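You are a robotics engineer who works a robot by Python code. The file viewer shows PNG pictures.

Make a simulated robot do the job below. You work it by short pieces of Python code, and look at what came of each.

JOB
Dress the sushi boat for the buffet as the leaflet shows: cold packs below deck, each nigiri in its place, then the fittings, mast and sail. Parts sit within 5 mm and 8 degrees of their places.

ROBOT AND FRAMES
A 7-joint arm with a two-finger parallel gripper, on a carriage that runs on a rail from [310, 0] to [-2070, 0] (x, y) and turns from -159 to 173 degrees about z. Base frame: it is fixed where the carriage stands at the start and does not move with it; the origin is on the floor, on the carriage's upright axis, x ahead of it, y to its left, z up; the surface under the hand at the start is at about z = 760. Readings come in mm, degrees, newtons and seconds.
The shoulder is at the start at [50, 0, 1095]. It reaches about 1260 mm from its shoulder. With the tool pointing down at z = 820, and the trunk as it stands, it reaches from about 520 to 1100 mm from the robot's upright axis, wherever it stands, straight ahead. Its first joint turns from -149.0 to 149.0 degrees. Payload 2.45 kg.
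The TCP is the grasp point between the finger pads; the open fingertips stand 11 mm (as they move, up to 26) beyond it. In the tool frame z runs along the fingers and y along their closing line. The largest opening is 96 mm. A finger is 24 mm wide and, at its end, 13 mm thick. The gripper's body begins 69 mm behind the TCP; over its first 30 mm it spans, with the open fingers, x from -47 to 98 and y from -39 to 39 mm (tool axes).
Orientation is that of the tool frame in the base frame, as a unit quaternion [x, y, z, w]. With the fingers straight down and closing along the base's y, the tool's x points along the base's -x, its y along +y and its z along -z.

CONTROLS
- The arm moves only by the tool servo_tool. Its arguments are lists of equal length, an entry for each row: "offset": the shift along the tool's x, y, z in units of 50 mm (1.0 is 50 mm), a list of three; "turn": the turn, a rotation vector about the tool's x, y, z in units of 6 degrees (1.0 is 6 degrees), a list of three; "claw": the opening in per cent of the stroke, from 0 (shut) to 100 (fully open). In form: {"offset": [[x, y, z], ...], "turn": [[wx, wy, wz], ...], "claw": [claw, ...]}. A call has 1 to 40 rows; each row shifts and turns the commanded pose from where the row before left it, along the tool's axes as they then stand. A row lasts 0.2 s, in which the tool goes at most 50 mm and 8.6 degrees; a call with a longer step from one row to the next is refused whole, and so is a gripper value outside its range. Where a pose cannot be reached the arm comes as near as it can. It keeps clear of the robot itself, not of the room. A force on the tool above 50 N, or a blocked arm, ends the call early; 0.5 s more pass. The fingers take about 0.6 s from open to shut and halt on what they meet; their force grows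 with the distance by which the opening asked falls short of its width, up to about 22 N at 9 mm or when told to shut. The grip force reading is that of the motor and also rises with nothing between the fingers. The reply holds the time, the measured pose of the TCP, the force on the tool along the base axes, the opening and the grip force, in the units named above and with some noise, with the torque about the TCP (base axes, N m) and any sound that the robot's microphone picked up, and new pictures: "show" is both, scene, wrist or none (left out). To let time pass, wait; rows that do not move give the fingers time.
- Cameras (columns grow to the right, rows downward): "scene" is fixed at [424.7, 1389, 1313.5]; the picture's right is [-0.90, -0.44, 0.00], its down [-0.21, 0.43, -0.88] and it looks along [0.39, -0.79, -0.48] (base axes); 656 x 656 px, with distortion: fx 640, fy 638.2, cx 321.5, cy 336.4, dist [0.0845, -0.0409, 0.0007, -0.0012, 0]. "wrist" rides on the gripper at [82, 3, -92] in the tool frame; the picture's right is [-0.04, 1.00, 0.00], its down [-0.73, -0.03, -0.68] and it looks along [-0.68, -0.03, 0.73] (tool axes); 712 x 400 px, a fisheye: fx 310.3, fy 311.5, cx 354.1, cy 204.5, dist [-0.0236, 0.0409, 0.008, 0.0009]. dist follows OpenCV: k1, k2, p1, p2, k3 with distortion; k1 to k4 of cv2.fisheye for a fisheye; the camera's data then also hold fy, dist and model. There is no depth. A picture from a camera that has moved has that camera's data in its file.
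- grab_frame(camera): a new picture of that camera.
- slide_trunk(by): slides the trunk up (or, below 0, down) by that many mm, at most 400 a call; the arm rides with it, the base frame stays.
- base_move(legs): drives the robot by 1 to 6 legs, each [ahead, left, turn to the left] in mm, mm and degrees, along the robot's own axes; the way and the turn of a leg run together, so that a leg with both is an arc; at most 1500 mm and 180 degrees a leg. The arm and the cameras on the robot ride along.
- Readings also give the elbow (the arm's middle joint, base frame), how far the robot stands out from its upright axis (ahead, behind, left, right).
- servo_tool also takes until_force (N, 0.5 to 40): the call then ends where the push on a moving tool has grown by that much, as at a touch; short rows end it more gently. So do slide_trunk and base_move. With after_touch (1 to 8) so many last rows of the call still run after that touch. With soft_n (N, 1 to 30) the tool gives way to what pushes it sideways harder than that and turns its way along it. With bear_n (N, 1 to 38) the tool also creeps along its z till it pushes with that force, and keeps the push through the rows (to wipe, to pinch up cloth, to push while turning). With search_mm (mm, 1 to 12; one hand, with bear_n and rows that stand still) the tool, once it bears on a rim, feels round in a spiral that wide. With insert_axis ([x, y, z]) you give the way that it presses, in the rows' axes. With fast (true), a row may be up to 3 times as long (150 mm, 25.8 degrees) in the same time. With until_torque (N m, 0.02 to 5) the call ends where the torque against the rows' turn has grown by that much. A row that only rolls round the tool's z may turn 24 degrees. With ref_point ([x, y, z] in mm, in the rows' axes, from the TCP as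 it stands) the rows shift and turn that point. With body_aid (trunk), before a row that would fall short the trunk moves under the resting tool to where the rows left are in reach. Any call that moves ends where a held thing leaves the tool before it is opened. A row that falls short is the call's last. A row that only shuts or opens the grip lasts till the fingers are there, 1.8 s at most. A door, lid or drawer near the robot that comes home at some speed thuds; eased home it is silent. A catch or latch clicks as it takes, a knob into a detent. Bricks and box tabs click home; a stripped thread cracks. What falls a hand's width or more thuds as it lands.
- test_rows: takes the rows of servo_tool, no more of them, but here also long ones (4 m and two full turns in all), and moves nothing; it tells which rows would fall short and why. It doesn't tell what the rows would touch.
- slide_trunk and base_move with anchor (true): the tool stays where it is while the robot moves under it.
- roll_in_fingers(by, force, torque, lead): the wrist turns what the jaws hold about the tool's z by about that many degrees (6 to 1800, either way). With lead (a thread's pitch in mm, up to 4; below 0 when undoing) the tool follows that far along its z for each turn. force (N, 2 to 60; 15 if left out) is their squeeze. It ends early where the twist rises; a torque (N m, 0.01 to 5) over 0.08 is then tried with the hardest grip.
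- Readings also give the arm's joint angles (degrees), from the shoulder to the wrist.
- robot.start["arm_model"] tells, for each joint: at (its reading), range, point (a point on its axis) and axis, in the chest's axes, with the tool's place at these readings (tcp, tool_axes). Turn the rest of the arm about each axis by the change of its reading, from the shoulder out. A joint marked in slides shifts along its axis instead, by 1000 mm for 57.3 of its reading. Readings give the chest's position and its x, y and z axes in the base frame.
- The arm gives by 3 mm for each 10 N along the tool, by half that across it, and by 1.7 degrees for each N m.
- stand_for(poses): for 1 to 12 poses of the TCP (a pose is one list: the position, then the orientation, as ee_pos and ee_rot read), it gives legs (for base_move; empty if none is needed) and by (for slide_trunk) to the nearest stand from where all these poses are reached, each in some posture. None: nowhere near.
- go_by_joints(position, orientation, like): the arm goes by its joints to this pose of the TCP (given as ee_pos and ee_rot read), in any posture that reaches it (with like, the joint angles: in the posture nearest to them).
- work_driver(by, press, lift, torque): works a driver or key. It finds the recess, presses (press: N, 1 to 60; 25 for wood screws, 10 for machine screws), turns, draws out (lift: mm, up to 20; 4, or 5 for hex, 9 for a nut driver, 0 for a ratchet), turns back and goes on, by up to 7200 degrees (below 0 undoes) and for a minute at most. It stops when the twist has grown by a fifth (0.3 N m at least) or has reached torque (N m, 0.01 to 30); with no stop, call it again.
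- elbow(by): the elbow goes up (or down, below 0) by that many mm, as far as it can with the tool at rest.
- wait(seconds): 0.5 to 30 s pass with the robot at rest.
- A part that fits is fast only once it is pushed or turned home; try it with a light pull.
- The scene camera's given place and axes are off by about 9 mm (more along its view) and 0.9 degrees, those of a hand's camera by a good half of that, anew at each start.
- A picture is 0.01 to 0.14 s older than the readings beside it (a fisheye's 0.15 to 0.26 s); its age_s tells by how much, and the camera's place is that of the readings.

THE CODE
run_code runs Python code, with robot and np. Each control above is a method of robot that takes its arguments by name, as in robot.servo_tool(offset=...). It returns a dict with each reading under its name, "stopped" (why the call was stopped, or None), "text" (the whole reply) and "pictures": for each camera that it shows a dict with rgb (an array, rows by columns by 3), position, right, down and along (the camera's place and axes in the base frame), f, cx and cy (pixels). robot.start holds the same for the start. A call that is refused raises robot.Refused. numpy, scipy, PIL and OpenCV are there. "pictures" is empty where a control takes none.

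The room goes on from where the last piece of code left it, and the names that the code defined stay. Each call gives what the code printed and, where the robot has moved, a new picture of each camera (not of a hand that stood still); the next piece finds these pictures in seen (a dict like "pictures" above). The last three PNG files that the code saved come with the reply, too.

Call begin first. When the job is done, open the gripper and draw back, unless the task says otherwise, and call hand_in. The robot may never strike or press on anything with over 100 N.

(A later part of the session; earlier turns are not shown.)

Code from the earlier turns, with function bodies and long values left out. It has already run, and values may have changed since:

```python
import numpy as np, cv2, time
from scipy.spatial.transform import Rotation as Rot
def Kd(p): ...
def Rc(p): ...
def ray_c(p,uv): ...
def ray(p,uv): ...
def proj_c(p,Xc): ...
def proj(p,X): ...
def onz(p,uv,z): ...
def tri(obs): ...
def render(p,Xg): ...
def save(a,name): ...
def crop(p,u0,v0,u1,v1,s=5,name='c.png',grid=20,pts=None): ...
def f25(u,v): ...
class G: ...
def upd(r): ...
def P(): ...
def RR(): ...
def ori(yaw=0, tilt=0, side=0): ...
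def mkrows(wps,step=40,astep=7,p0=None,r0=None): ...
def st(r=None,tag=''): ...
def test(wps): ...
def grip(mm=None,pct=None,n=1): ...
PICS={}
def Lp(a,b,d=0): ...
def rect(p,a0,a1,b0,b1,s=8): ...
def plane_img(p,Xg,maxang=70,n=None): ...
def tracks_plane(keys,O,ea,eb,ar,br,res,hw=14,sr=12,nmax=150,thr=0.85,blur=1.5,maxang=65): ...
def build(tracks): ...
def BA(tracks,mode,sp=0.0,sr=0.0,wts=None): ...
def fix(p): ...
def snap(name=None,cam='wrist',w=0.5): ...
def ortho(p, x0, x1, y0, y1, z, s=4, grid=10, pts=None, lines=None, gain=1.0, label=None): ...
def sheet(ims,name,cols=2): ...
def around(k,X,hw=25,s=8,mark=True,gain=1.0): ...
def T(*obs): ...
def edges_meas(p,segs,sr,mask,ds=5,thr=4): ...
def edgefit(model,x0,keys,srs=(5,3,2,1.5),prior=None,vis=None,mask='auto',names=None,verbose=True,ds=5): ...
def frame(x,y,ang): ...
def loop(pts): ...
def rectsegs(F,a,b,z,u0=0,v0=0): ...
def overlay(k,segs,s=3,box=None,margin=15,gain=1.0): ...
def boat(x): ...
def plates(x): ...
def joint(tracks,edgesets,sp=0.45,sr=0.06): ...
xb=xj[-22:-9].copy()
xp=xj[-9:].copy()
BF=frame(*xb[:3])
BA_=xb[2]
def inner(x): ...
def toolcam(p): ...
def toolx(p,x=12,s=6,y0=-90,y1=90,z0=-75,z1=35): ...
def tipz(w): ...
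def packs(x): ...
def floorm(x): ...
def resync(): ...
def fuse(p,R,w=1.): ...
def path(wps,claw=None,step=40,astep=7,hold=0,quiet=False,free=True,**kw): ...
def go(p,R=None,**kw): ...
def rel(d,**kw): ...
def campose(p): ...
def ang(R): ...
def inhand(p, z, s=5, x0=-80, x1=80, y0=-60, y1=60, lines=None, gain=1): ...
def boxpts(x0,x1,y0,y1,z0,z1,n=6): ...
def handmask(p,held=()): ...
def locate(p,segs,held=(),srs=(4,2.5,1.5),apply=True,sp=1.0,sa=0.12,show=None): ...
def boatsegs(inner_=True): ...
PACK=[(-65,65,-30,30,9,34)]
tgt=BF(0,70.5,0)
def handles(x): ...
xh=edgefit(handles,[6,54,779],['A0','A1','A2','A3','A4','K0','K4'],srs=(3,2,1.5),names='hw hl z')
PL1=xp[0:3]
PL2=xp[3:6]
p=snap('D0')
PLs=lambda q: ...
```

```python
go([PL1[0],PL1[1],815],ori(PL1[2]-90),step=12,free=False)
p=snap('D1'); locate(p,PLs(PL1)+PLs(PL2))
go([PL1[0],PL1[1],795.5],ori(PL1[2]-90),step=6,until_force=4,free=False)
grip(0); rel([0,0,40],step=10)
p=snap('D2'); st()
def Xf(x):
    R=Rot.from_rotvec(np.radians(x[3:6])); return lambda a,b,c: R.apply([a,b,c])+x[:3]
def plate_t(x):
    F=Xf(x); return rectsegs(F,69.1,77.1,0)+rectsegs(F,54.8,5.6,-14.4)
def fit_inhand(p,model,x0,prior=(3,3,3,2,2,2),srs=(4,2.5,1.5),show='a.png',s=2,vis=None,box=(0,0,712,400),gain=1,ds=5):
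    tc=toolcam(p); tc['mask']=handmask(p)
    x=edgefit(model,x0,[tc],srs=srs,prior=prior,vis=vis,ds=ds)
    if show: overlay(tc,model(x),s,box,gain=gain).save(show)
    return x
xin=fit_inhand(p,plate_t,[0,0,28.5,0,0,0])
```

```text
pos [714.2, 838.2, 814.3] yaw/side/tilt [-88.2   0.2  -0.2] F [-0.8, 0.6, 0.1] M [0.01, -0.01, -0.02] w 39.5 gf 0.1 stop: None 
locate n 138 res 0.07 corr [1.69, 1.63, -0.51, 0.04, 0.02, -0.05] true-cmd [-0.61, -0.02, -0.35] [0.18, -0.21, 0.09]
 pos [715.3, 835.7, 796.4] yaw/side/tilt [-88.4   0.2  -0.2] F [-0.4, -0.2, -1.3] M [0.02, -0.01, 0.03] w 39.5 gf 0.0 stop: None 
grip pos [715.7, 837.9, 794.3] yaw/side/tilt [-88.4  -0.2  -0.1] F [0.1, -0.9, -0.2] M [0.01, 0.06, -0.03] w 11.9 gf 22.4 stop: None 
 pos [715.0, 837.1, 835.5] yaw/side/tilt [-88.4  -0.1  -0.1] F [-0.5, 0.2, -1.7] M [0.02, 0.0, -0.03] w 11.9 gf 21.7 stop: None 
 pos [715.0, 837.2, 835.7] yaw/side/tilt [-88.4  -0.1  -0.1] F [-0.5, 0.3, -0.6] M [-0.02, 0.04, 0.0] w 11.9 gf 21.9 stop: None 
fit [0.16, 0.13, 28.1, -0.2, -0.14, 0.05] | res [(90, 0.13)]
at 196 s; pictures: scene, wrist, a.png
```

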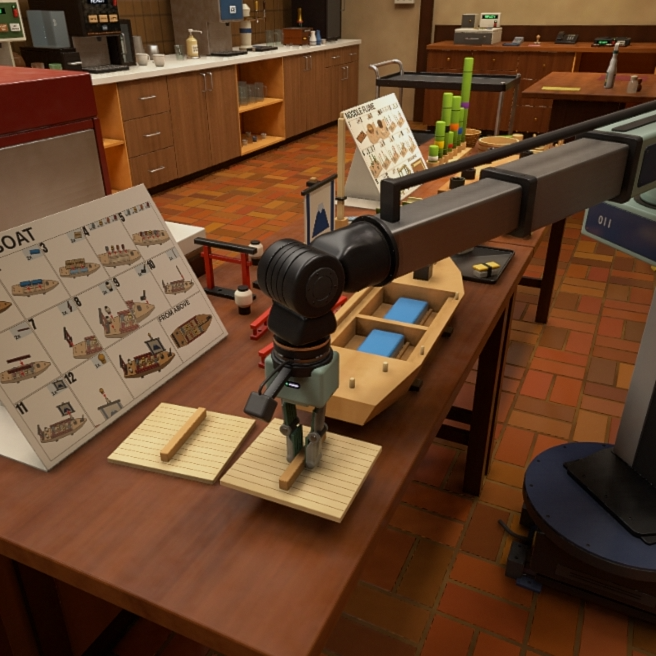

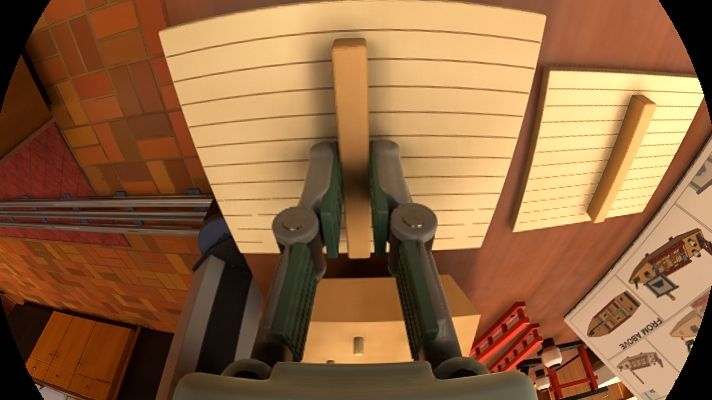

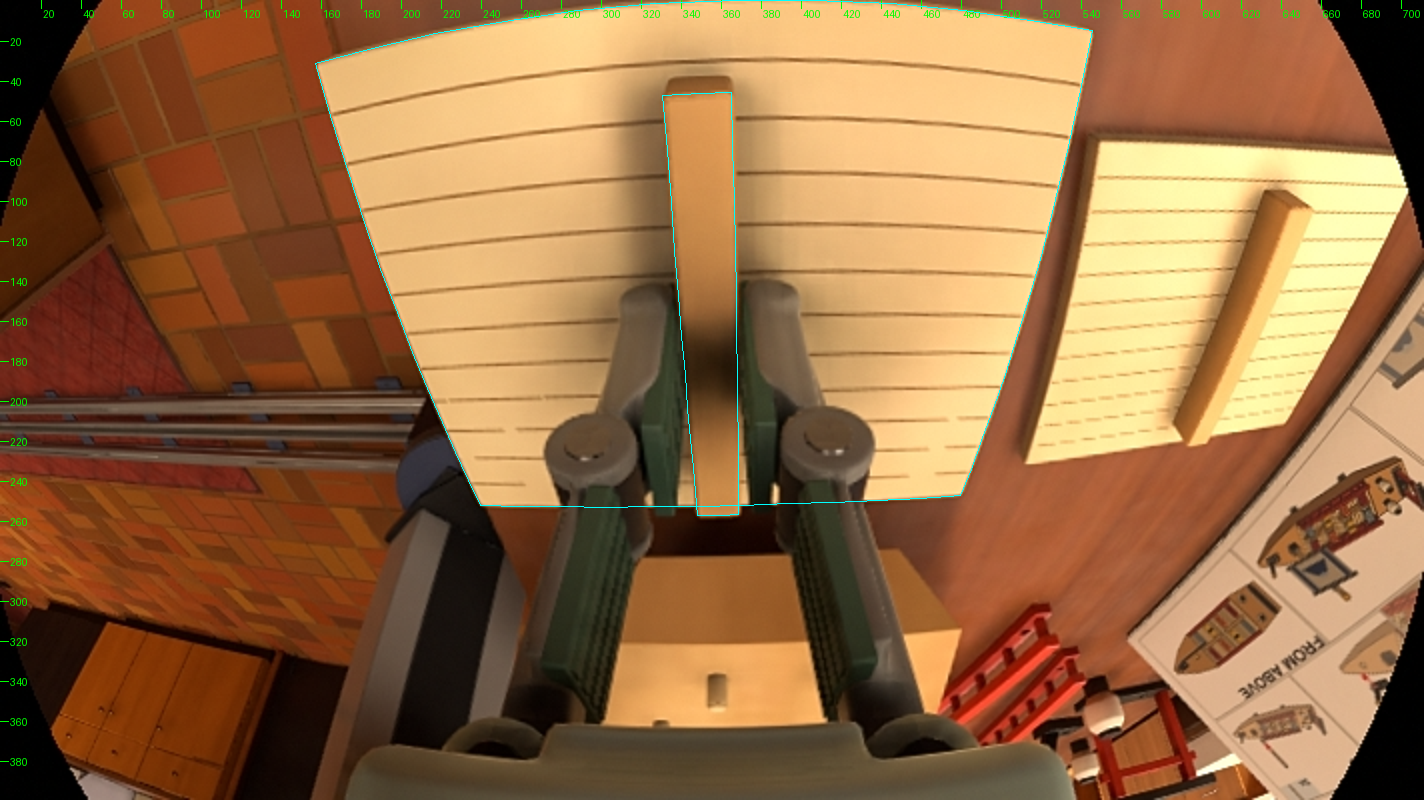

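```python
PLATE=[(-70,70,-78,78,27,36)]
def put_pose(xin,pos,Robj):
    # object frame (tool-like axes) to be at pos,Robj -> tcp pose
    Rt=Robj*Rot.from_rotvec(np.radians(xin[3:6])).inv(); return np.array(pos)-Rt.apply(xin[:3]),Rt
Rb=ori(BA_-90)
q,Rq=put_pose(xin,BF(0,-67,865),Rb)
path([([G.cp[0],G.cp[1],920],None),([q[0],q[1],920],Rq),(q,Rq)],step=30)
p=snap('D3'); locate(p,boatsegs(),PLATE,show='b.png')
q,Rq=put_pose(xin,BF(0,-67,841),Rb); go(q,Rq,step=6,until_force=3,free=False)
p=snap('D4'); locate(p,boatsegs(),PLATE)
```

```text
pos [748.3, 379.2, 893.3] yaw/side/tilt [-88.2   0.   -0. ] F [0.3, 0.2, -1.0] M [-0.01, -0.01, -0.05] w 11.9 gf 21.9 stop: None 
locate n 18 res 0.14 corr [0.84, 0.34, 0.07, 0.07, -0.02, 0.03] true-cmd [0.74, -1.75, 0.04] [-0.07, -0.24, 0.07]
 pos [747.5, 382.4, 869.6] yaw/side/tilt [-88.4  -0.4  -0.4] F [-0.4, 0.2, -0.5] M [-0.01, 0.02, 0.01] w 11.9 gf 21.6 stop: None 
locate n 57 res 0.1 corr [-0.03, 0.65, -1.04, 0.03, -0.0, 0.06] true-cmd [0.89, 2.19, -0.17] [0.25, 0.09, 0.07]
at 203 s; pictures: scene, wrist, b.png
```

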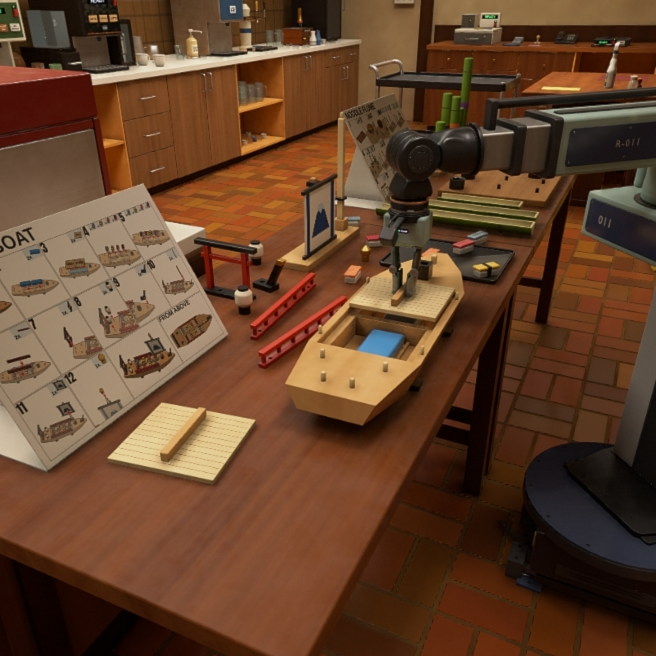

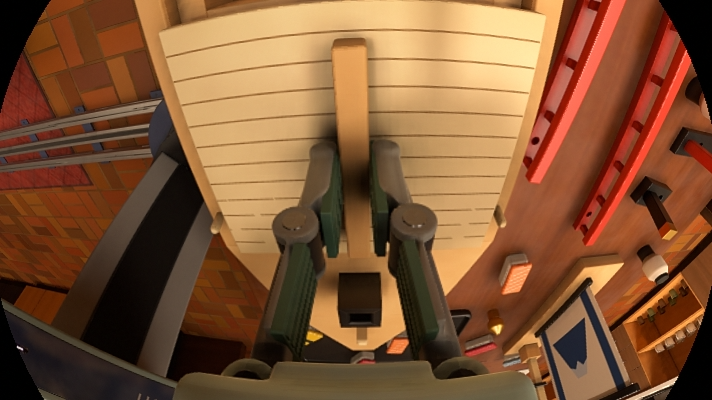

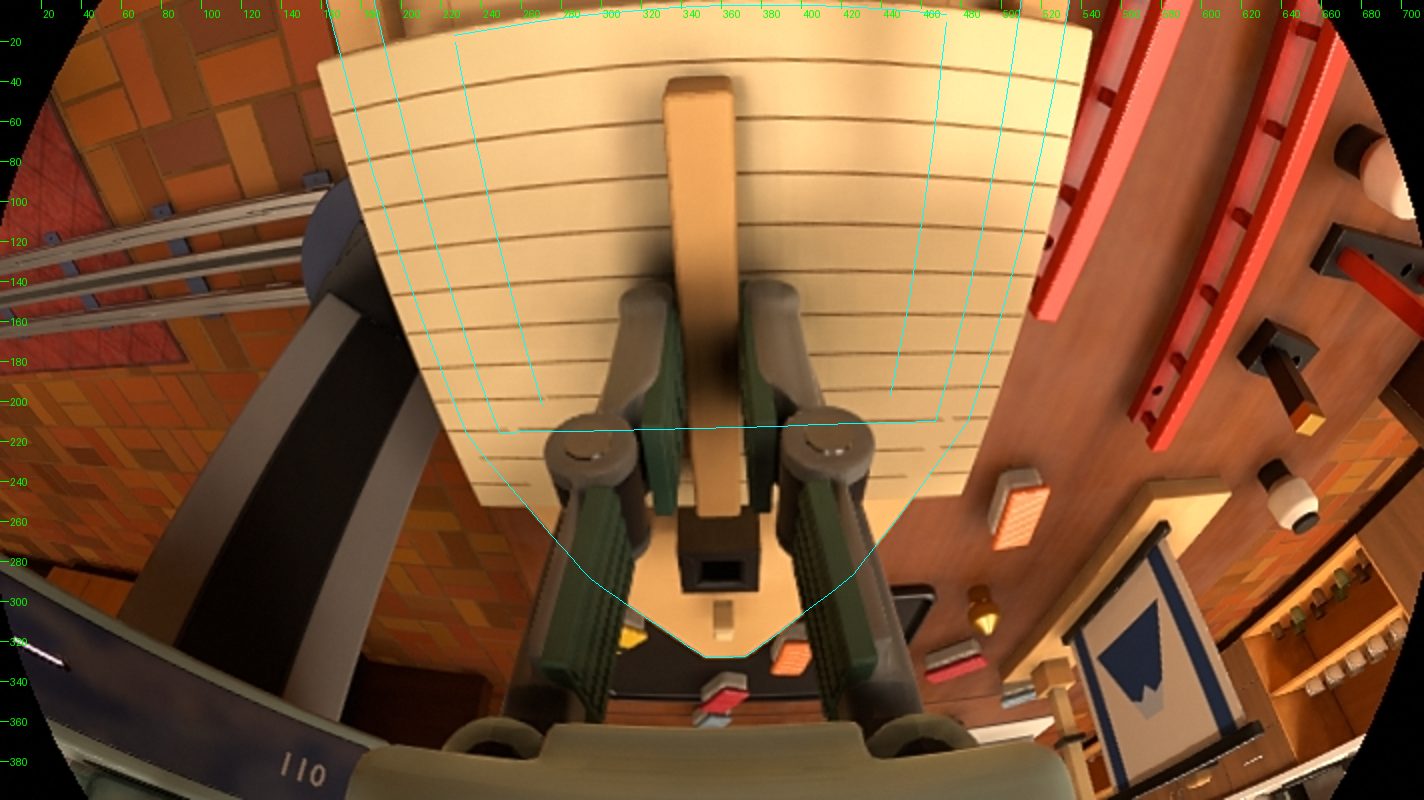

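```python
def Bc(X):
    d=np.array(X,float)[:2]-xb[:2]; c,s=np.cos(np.radians(xb[2])),np.sin(np.radians(xb[2])); return np.array([c*d[0]+s*d[1],-s*d[0]+c*d[1],X[2]])
q,Rq=put_pose(xin,BF(0,-66,839),Rb); go(q,Rq,step=3,until_force=3,free=False)
p=snap('D5'); c,Rt=locate(p,boatsegs(),PLATE); print(Bc(c+Rt.apply(xin[:3])))
q,Rq=put_pose(xin,BF(0,-66,827.5),Rb); go(q,Rq,step=2,until_force=3,free=False)
p=snap('D6'); c,Rt=locate(p,boatsegs(),PLATE); print(Bc(c+Rt.apply(xin[:3])))
```

```text
pos [746.8, 380.9, 867.9] yaw/side/tilt [-88.1  -0.1  -0.1] F [-0.2, -0.7, -0.4] M [0.03, 0.0, -0.03] w 11.9 gf 21.7 stop: None 
locate n 56 res 0.1 corr [-0.05, -0.07, -0.06, -0.01, -0.0, 0.05] true-cmd [-0.16, -0.82, 0.11] [-0.16, -0.05, 0.07]
[ -0.2 -66.9 839.1]
 pos [747.6, 381.0, 856.3] yaw/side/tilt [-88.1  -0.1  -0.1] F [-0.8, -0.6, -0.5] M [0.0, 0.01, 0.02] w 11.9 gf 22.1 stop: None 
locate n 58 res 0.1 corr [0.58, 0.07, 0.04, 0.0, -0.03, 0.11] true-cmd [-0.38, 0.79, 0.54] [-0.16, -0.24, 0.05]
[ -0.2 -65.3 828. ]
at 207 s; pictures: scene, wrist
```

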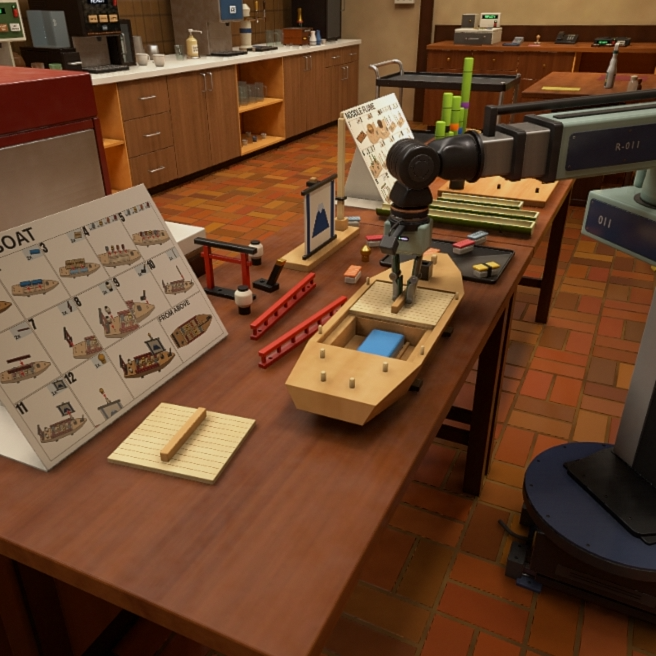

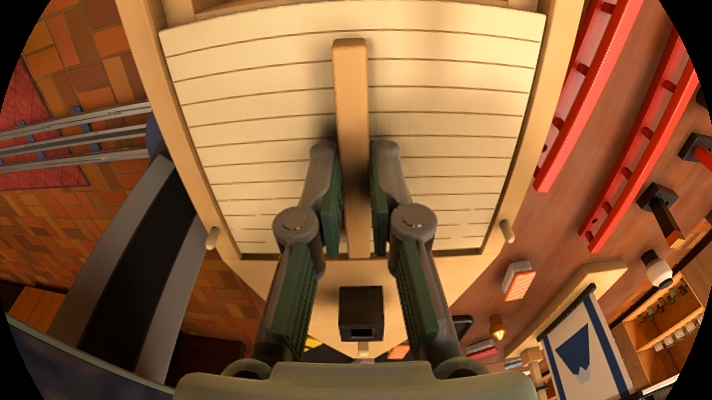

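```python
PLATE=[(-69,69,-77,77,27.5,28.5)]
c,Rt=locate(PICS['D6'],boatsegs(),PLATE); print(Bc(c+Rt.apply(xin[:3])))
q,Rq=put_pose(xin,BF(0,-70.2,826.5),Rb); go(q,Rq,step=1,until_force=2,free=False)
p=snap('D7'); c,Rt=locate(p,boatsegs(),PLATE); print(Bc(c+Rt.apply(xin[:3])))
```

```text
locate n 79 res 0.2 corr [0.05, -0.02, -0.1, -0.01, -0.0, 0.03] true-cmd [0.05, -0.02, -0.1] [-0.01, -0.0, 0.03]
[ -0.2 -65.3 827.9]
 pos [748.0, 376.1, 854.3] yaw/side/tilt [-88.1  -0.6  -0.1] F [-0.1, -0.8, -0.7] M [-0.04, 0.02, 0.01] w 11.9 gf 20.8 stop: None 
locate n 76 res 0.19 corr [-0.55, 0.1, -0.31, 0.08, 0.01, 0.05] true-cmd [0.24, -0.51, -0.45] [0.02, 0.46, 0.1]
[ -0.  -70.7 826.1]
at 209 s; pictures: scene, wrist
```

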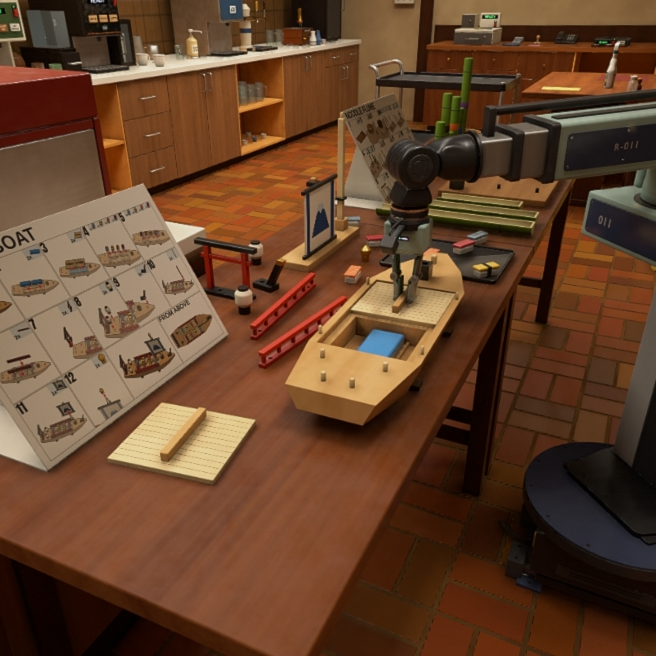

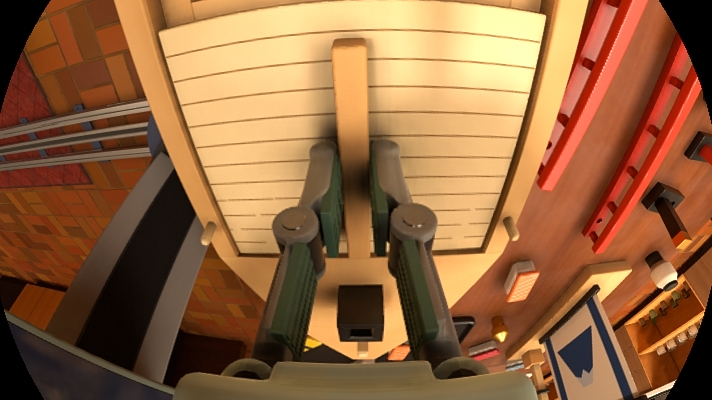

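```python
q,Rq=put_pose(xin,BF(0,-70.4,821),Rb); go(q,Rq,step=1,until_force=3,free=False)
grip(30); rel([0,0,50],step=15)
p=snap('D8'); locate(p,boatsegs(False))
def plateB(x): 
    F=frame(*BF(x[0],x[1],0)[:2],BA_+x[2]); return rectsegs(F,77.1,69.1,x[3])+rectsegs(F,5.6,54.8,x[3]+14.4)
xpl1=edgefit(plateB,[0,-70.4,0,824.6],['D8'],srs=(2,1.5),names='u v a z')
path([([760,450,920],None),([PL2[0],PL2[1],900],ori(PL2[2]-90)),([PL2[0],PL2[1],815],None)],step=35)
p=snap('D9'); locate(p,PLs(PL2)+rectsegs(frame(*PL2),5.6,54.8,781.4))
```

```text
pos [747.1, 376.8, 852.9] yaw/side/tilt [-88.2  -0.3  -0.2] F [0.1, 0.2, 0.4] M [0.04, -0.06, 0.0] w 11.9 gf 22.2 stop: stopped in row 6: the force on the tool changed by as much as was asked; the commanded pose now lies on the row's line, as far along as the tool got 
grip pos [747.1, 376.8, 852.8] yaw/side/tilt [-88.2  -0.3  -0.2] F [0.4, 0.1, 1.2] M [0.01, -0.01, 0.02] w 30.2 gf 0.1 stop: None 
 pos [746.9, 375.9, 902.4] yaw/side/tilt [-88.2  -0.3  -0.2] F [-0.3, 0.4, -1.0] M [0.0, -0.01, 0.04] w 30.2 gf 0.1 stop: None 
locate n 81 res 0.16 corr [1.12, -0.33, -0.02, -0.01, -0.03, 0.08] true-cmd [1.62, 1.2, -0.32] [-0.01, 0.07, 0.03]
fit {'u': 0.04, 'v': -70.75, 'a': 0.13, 'z': 824.77} | res [(115, 0.14)]
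!! lands off [ 0.5 -2.5  3.6] [ 0.  -0.3 -0.2]
 pos [913.9, 816.0, 818.6] yaw/side/tilt [-82.3   0.3   0. ] F [-0.5, 1.0, -0.4] M [0.01, 0.04, 0.01] w 30.2 gf 0.1 stop: None 
locate n 119 res 0.16 corr [0.5, 0.41, 0.32, 0.01, -0.03, 0.04] true-cmd [2.45, -0.46, 2.43] [0.1, -0.36, -0.36]
at 218 s; pictures: scene, wrist
```

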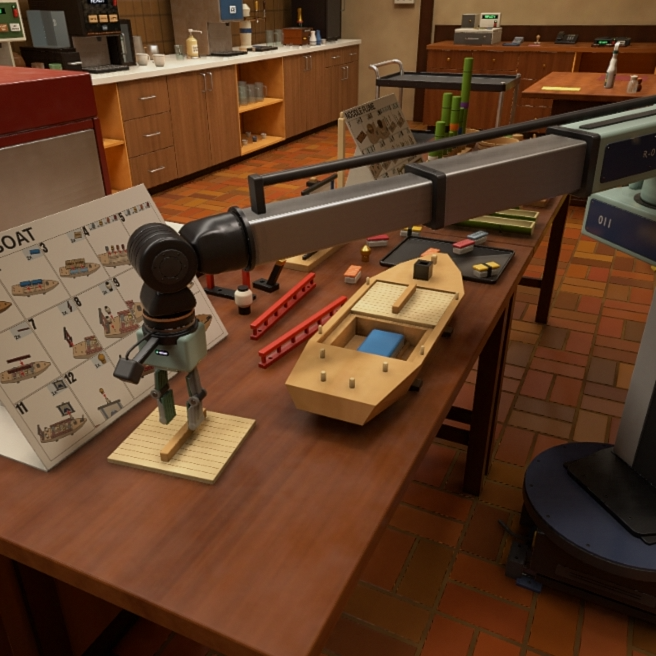

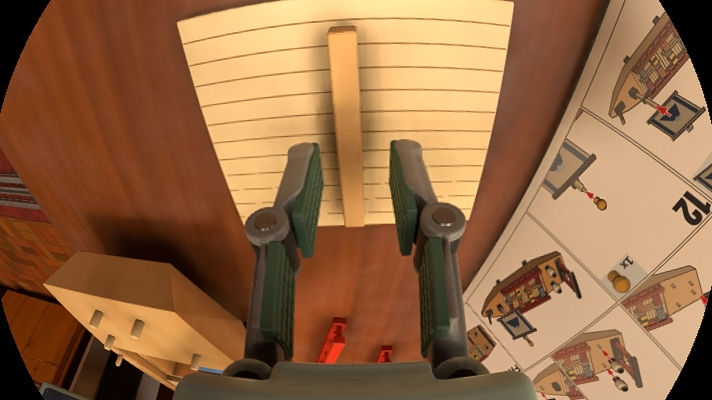

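```python
_path=path
def path(wps,**kw):
    L=np.linalg.norm(np.diff(np.vstack([G.cp]+[np.array(p,float) for p,_ in wps]),axis=0),axis=1).sum()
    G.n=1/(1/G.n+(L/150)**2)
    return _path(wps,**kw)
go([PL2[0],PL2[1],795.5],ori(PL2[2]-90),step=6,until_force=4,free=False)
grip(0); rel([0,0,40],step=10)
p=snap('D10'); st()
xin=fit_inhand(p,plate_t,[0,0,28.5,0,0,0],show=None)
q,Rq=put_pose(xin,BF(0,69.3,865),Rb)
path([([G.cp[0],G.cp[1],920],None),([q[0],q[1],920],Rq),(q,Rq)],step=30)
S1=boatsegs(False)+plateB(xpl1)
q,Rq=put_pose(xin,BF(0,69.3,843),Rb); go(q,Rq,step=6,until_force=3)
for i in range(2):
    p=snap('D11'); c,Rt=locate(p,S1,PLATE); print(Bc(c+Rt.apply(xin[:3])))
    q,Rq=put_pose(xin,BF(0,69.2,839.5),Rb); go(q,Rq,step=3,until_force=3,free=False)
p=snap('D11'); c,Rt=locate(p,S1,PLATE,show='a.png'); print(Bc(c+Rt.apply(xin[:3])))
```

```text
pos [912.3, 816.5, 795.2] yaw/side/tilt [-82.   -0.3  -0.3] F [0.3, -0.5, -0.4] M [0.02, 0.0, 0.0] w 30.2 gf 0.0 stop: None 
grip pos [912.2, 816.5, 795.1] yaw/side/tilt [-82.1  -0.4  -0.3] F [0.2, -0.1, -0.5] M [-0.01, -0.03, 0.02] w 11.9 gf 21.6 stop: None 
 pos [912.2, 817.3, 835.7] yaw/side/tilt [-82.   -0.3  -0.3] F [0.2, 0.3, -0.8] M [0.0, 0.0, 0.0] w 11.9 gf 22.6 stop: None 
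 pos [912.2, 817.4, 835.8] yaw/side/tilt [-81.8  -0.3  -0.3] F [0.1, 0.3, -1.2] M [-0.01, 0.0, 0.02] w 11.9 gf 21.7 stop: None 
fit [-0.47, 0.31, 28.27, -0.15, -0.44, 0.05] | res [(93, 0.13)]
 pos [743.9, 517.0, 893.1] yaw/side/tilt [-88.1  -0.6  -0.4] F [-0.7, 0.5, -1.2] M [-0.02, 0.02, 0.01] w 11.9 gf 21.8 stop: None 
 pos [743.7, 517.8, 872.1] yaw/side/tilt [-88.7  -0.1  -0.6] F [0.4, -0.1, -1.4] M [0.02, 0.0, 0.02] w 11.9 gf 21.5 stop: None 
locate n 100 res 0.18 corr [1.04, 0.6, 0.37, 0.04, -0.07, -0.0] true-cmd [0.46, 0.56, -0.38] [0.14, -0.16, -0.06]
[  0.4  69.8 843. ]
 pos [741.0, 517.2, 868.4] yaw/side/tilt [-88.2  -0.2  -0.7] F [-0.4, 0.6, -0.4] M [0.02, 0.01, 0.0] w 11.9 gf 21.7 stop: None 
locate n 103 res 0.16 corr [-0.22, 0.24, -0.61, 0.06, -0.05, -0.05] true-cmd [-0.7, 0.1, -0.22] [0.19, -0.22, 0.23]
[ -0.6  69.4 839.3]
 pos [744.1, 517.4, 868.7] yaw/side/tilt [-88.1  -0.4  -0.4] F [0.2, 0.0, -1.2] M [0.01, 0.05, -0.01] w 11.9 gf 22.4 stop: None 
locate n 102 res 0.19 corr [-0.47, -0.7, 0.75, 0.03, -0.06, -0.05] true-cmd [0.76, -0.34, -0.49] [-0.02, 0.24, 0.22]
[  0.6  68.8 839. ]
at 230 s; pictures: scene, wrist, a.png
```

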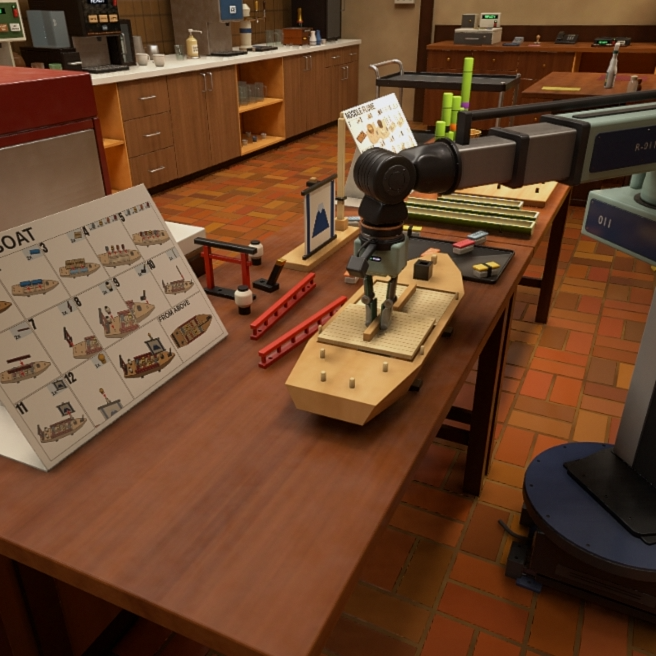

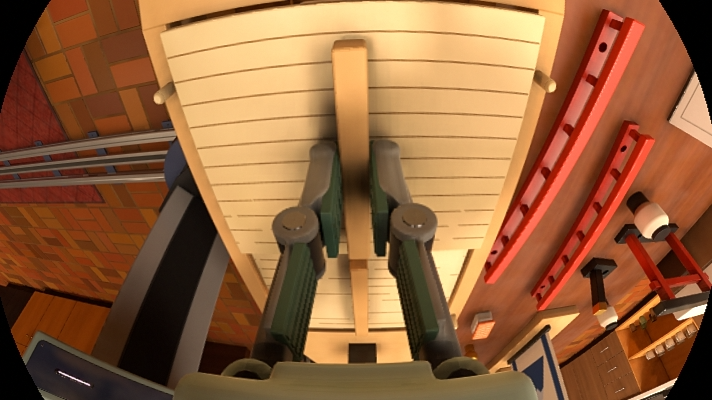

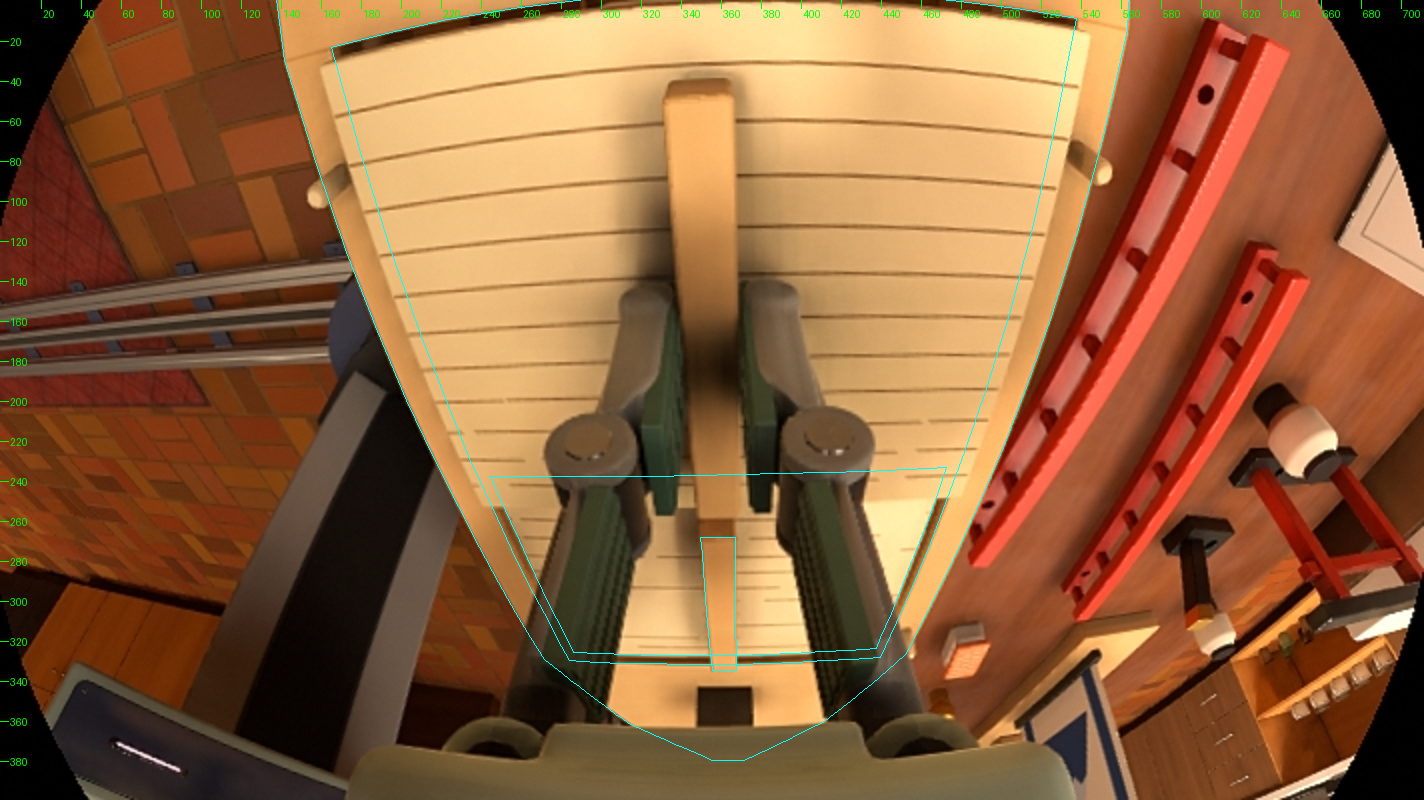

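```python
go(G.cp+[-0.2,0,-5.3],None,step=1.5,until_force=2.5,free=False)
p=snap('D12'); c,Rt=locate(p,S1,PLATE); b=Bc(c+Rt.apply(xin[:3])); print(b)
if b[2]<835:
    go(G.cp+[-b[0]*.6,(69.5-b[1])*.6,-12],None,step=1.5,until_force=3,free=False)
    p=snap('D13'); c,Rt=locate(p,S1,PLATE); b=Bc(c+Rt.apply(xin[:3])); print(b)
```

```text
pos [743.7, 517.3, 863.5] yaw/side/tilt [-88.1  -0.4  -0.4] F [-0.3, -0.1, -1.3] M [0.0, -0.02, 0.01] w 11.9 gf 22.2 stop: None 
locate n 103 res 0.19 corr [-0.19, -0.27, -0.04, 0.09, -0.04, 0.02] true-cmd [0.32, 0.09, 0.53] [-0.04, 0.03, -0.03]
[  0.7  68.9 834.2]
 pos [744.2, 516.7, 853.5] yaw/side/tilt [-88.1  -0.4  -0.2] F [0.1, 0.3, 0.3] M [-0.02, -0.08, -0.01] w 11.9 gf 21.7 stop: stopped in row 9: the force on the tool changed by as much as was asked; the commanded pose now lies on the row's line, as far along as the tool got 
locate n 135 res 0.2 corr [-0.53, 1.04, 0.33, 0.02, -0.04, 0.04] true-cmd [0.75, 1.12, -0.09] [0.13, -0.05, -0.01]
[  0.8  69.  825.1]
at 234 s; pictures: scene, wrist
```

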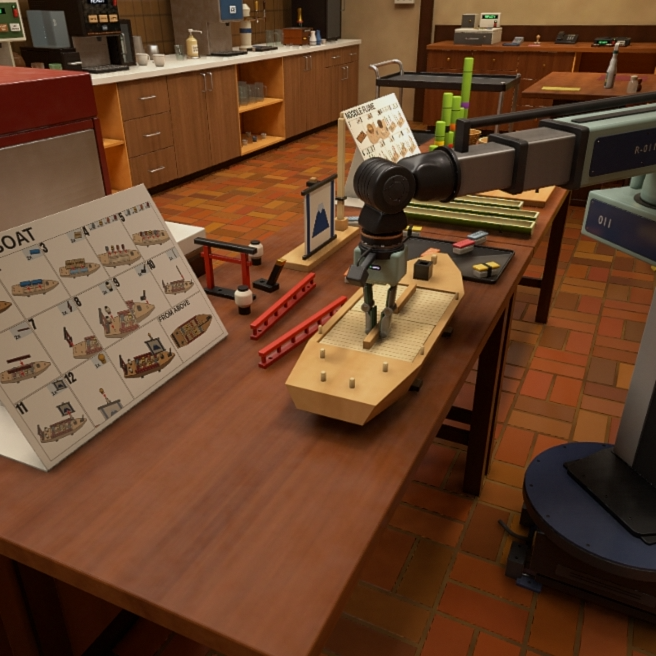

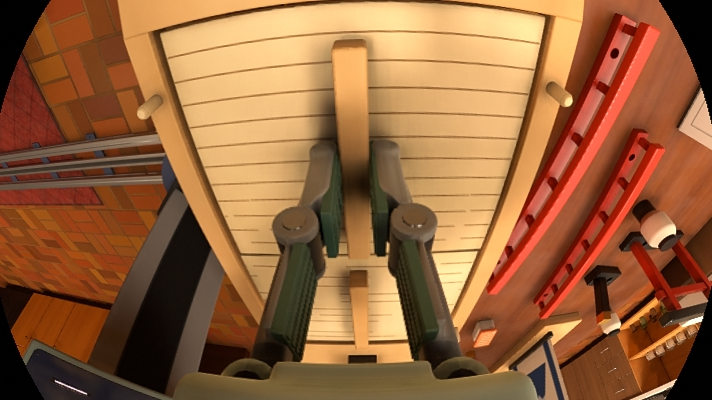

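```python
grip(30); rel([0,0,50],step=15)
go(BF(30,0,930),ori(0,-15)); p=snap('D14'); locate(p,boatsegs(False))
xpl2=edgefit(plateB,[0.8,69,0,824.8],['D14'],srs=(2,1.5),names='u v a z')
xpl1=edgefit(plateB,xpl1,['D14','D8'],srs=(2,1.5),names='u v a z')
sheet([ortho(p,650,850,290,610,824.8,5,10)],'a.png',1)
go([800,400,980],ori(0,0))
r=upd(robot.base_move(legs=[[0,0,-45]],anchor=True)); r=upd(robot.base_move(legs=[[-170,0,0]],anchor=True)); resync(); print(r['text'])
```

```text
grip pos [744.2, 516.7, 853.5] yaw/side/tilt [-88.7  -0.3  -0.3] F [0.2, 0.0, -0.1] M [-0.02, 0.02, -0.01] w 30.5 gf 0.0 stop: None 
 pos [743.3, 518.2, 903.5] yaw/side/tilt [-88.7  -0.3  -0.3] F [-0.6, 0.4, 0.2] M [-0.04, 0.02, 0.02] w 30.5 gf 0.0 stop: None 
 pos [777.2, 449.6, 930.9] yaw/side/tilt [ -0.2  -0.  -15.2] F [-0.5, 0.5, -0.4] M [0.01, -0.01, -0.01] w 30.5 gf 0.0 stop: None 
locate n 193 res 0.11 corr [-0.11, -0.23, -0.12, -0.14, -0.02, -0.08] true-cmd [-0.46, -0.44, 0.64] [-0.13, 0.09, -0.04]
fit {'u': 0.86, 'v': 69.74, 'a': 0.04, 'z': 824.67} | res [(118, 0.11)]
fit {'u': 0.06, 'v': -70.74, 'a': 0.13, 'z': 824.75} | res [(119, 0.12), (115, 0.16)]
 pos [798.4, 400.2, 980.8] yaw/side/tilt [-0.1 -0.1  0. ] F [0.5, 0.1, 0.3] M [-0.03, 0.02, 0.01] w 30.5 gf 0.1 stop: None 
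time: 252.1
ee_pos: [798.2, 401.4, 980.4]
ee_rot: [0.001, 1.0, -0.002, 0.001]
force: [0.0, -0.2, 0.3]
moment: [0.04, 0.01, 0.01]
grip_width: 30.5
gripper_force: 0.0
joint angles: [-33.4, 97.9, 8.0, 8.1, -0.3, -97.9, 33.4]
elbow: [713.0, 347.8, 1183.5]
trunk travel left (down, up): [-600.0, 110.0]
robot x, y, heading: [135.2, 0.4, -0.3]
stands out: [714.0, 2414.0, 455.0, 218.0]
chest position: [133.4, -0.2, 1095.9]
chest axes: [[1.0, -0.004, 0.0004], [0.004, 1.0, 0.0], [-0.0004, 0.0, 1.0]]
at 252 s; pictures: scene, wrist, a.png
```

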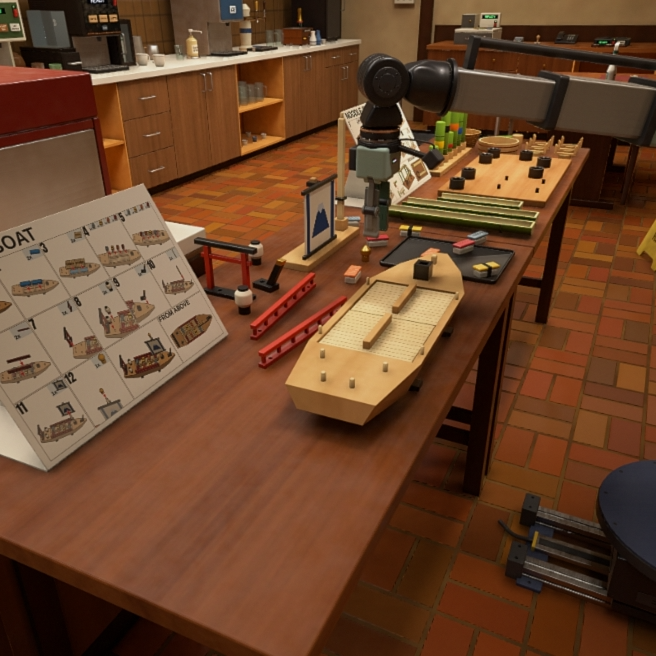

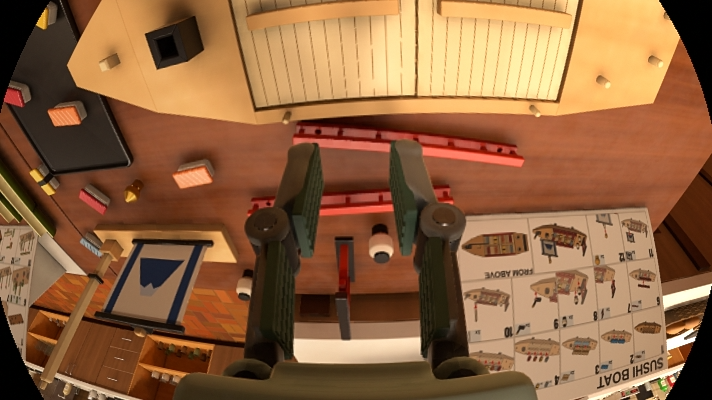

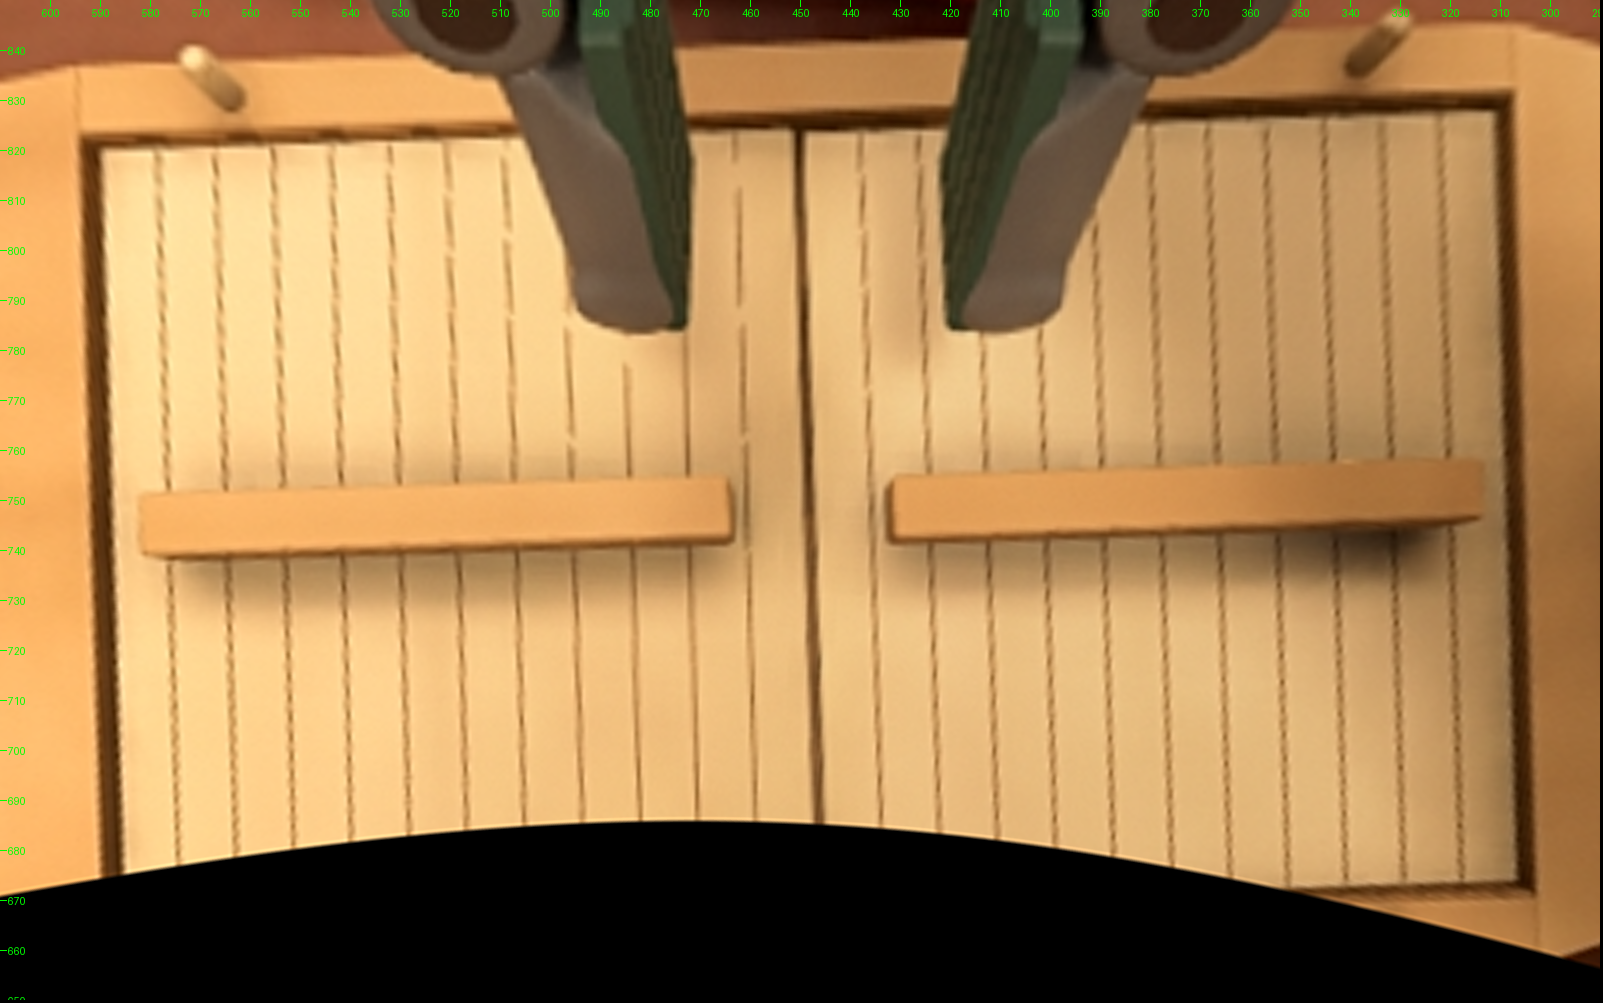

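```python
grip(96)
views={'N0':([900,250,920],ori(0,-10)),'N1':([880,50,900],ori(0,-10)),'N2':([730,20,910],ori(0,-10)),'N3':([800,-110,900],ori(0,-10)),'N4':([950,-100,890],ori(0,-10)),'N5':([960,60,890],ori(0,-10))}
for k,(p_,R_) in views.items():
    go(p_,R_); snap(k)
sheet([PICS[k]['rgb'] for k in views],'a.png',2)
```

```text
grip pos [798.7, 401.4, 980.1] yaw/side/tilt [-0.1 -0.2  0. ] F [0.0, 0.4, 0.6] M [-0.03, -0.04, 0.03] w 96.2 gf 0.1 stop: None 
 pos [900.1, 250.5, 919.4] yaw/side/tilt [-0.4  0.2 -9.9] F [-0.1, -0.4, -1.2] M [0.0, -0.01, -0.01] w 96.2 gf 0.1 stop: None 
 pos [879.6, 49.5, 900.1] yaw/side/tilt [  0.2   0.  -10.1] F [0.2, -0.5, 0.3] M [-0.02, 0.02, 0.0] w 96.2 gf 0.0 stop: None 
 pos [730.3, 20.5, 912.0] yaw/side/tilt [  0.1  -0.1 -10. ] F [0.5, -0.7, 0.9] M [0.02, -0.04, 0.0] w 96.2 gf 0.0 stop: None 
 pos [800.4, -109.5, 899.8] yaw/side/tilt [  0.1   0.  -10.2] F [0.2, 0.0, -0.3] M [0.01, 0.01, 0.02] w 96.2 gf 0.1 stop: None 
 pos [951.1, -100.9, 889.6] yaw/side/tilt [ -0.3  -0.1 -10.1] F [-0.2, 0.6, 0.7] M [0.02, 0.0, -0.02] w 96.2 gf 0.2 stop: None 
 pos [959.0, 59.2, 889.7] yaw/side/tilt [ -0.3  -0.3 -10.1] F [0.1, -0.8, 0.6] M [-0.01, 0.03, 0.0] w 96.2 gf 0.1 stop: None
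at 265 s; pictures: scene, wrist, a.png
```

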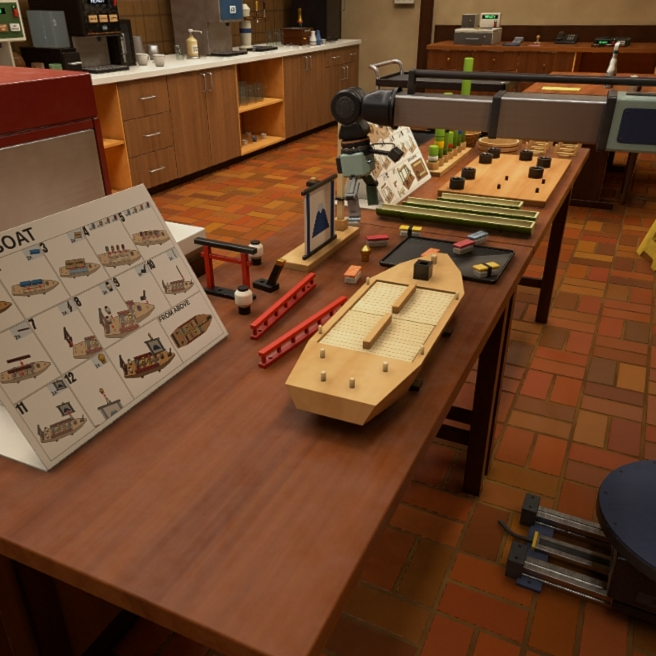

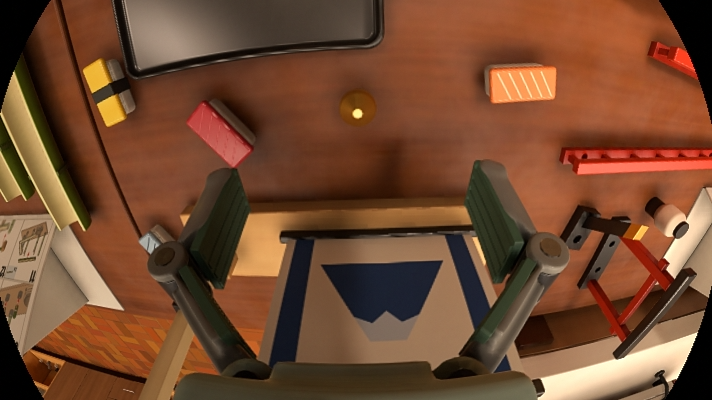

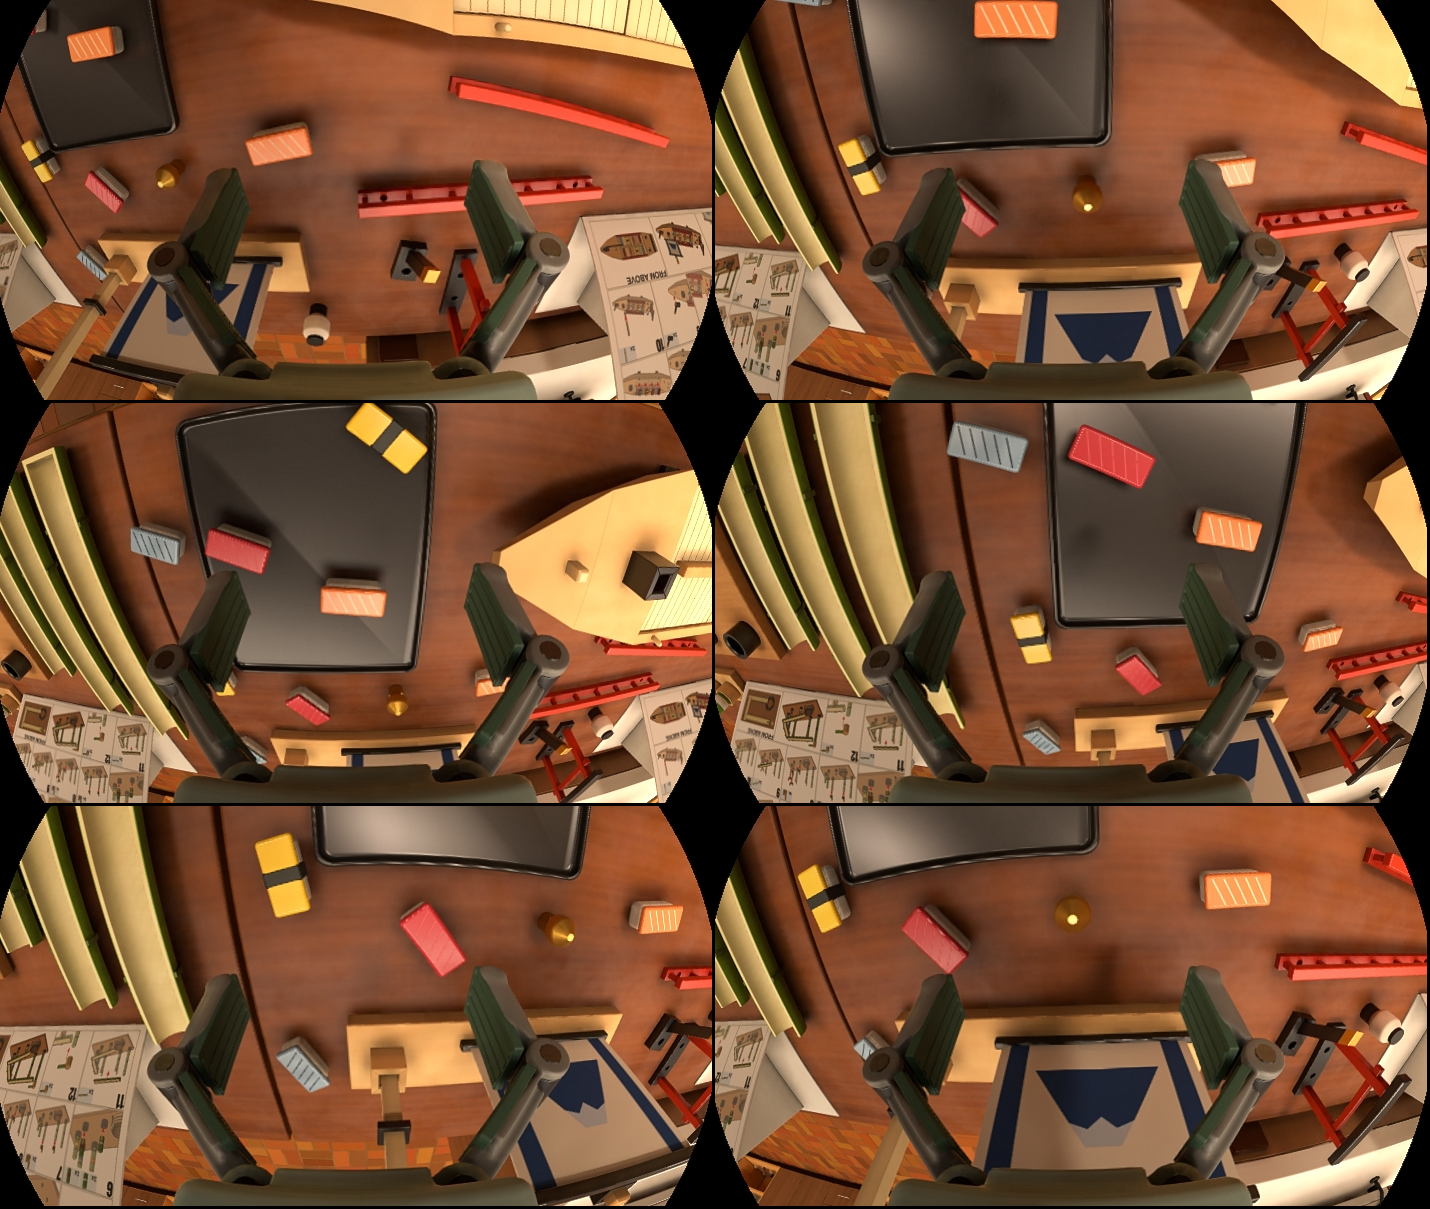

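```python
sheet([ortho(k,620,1180,-260,260,783,1.8,20) for k in ('N2','N3','N4','N5')],'a.png',2)
```

```text
at 265 s; pictures: none, as the robot has not moved
```

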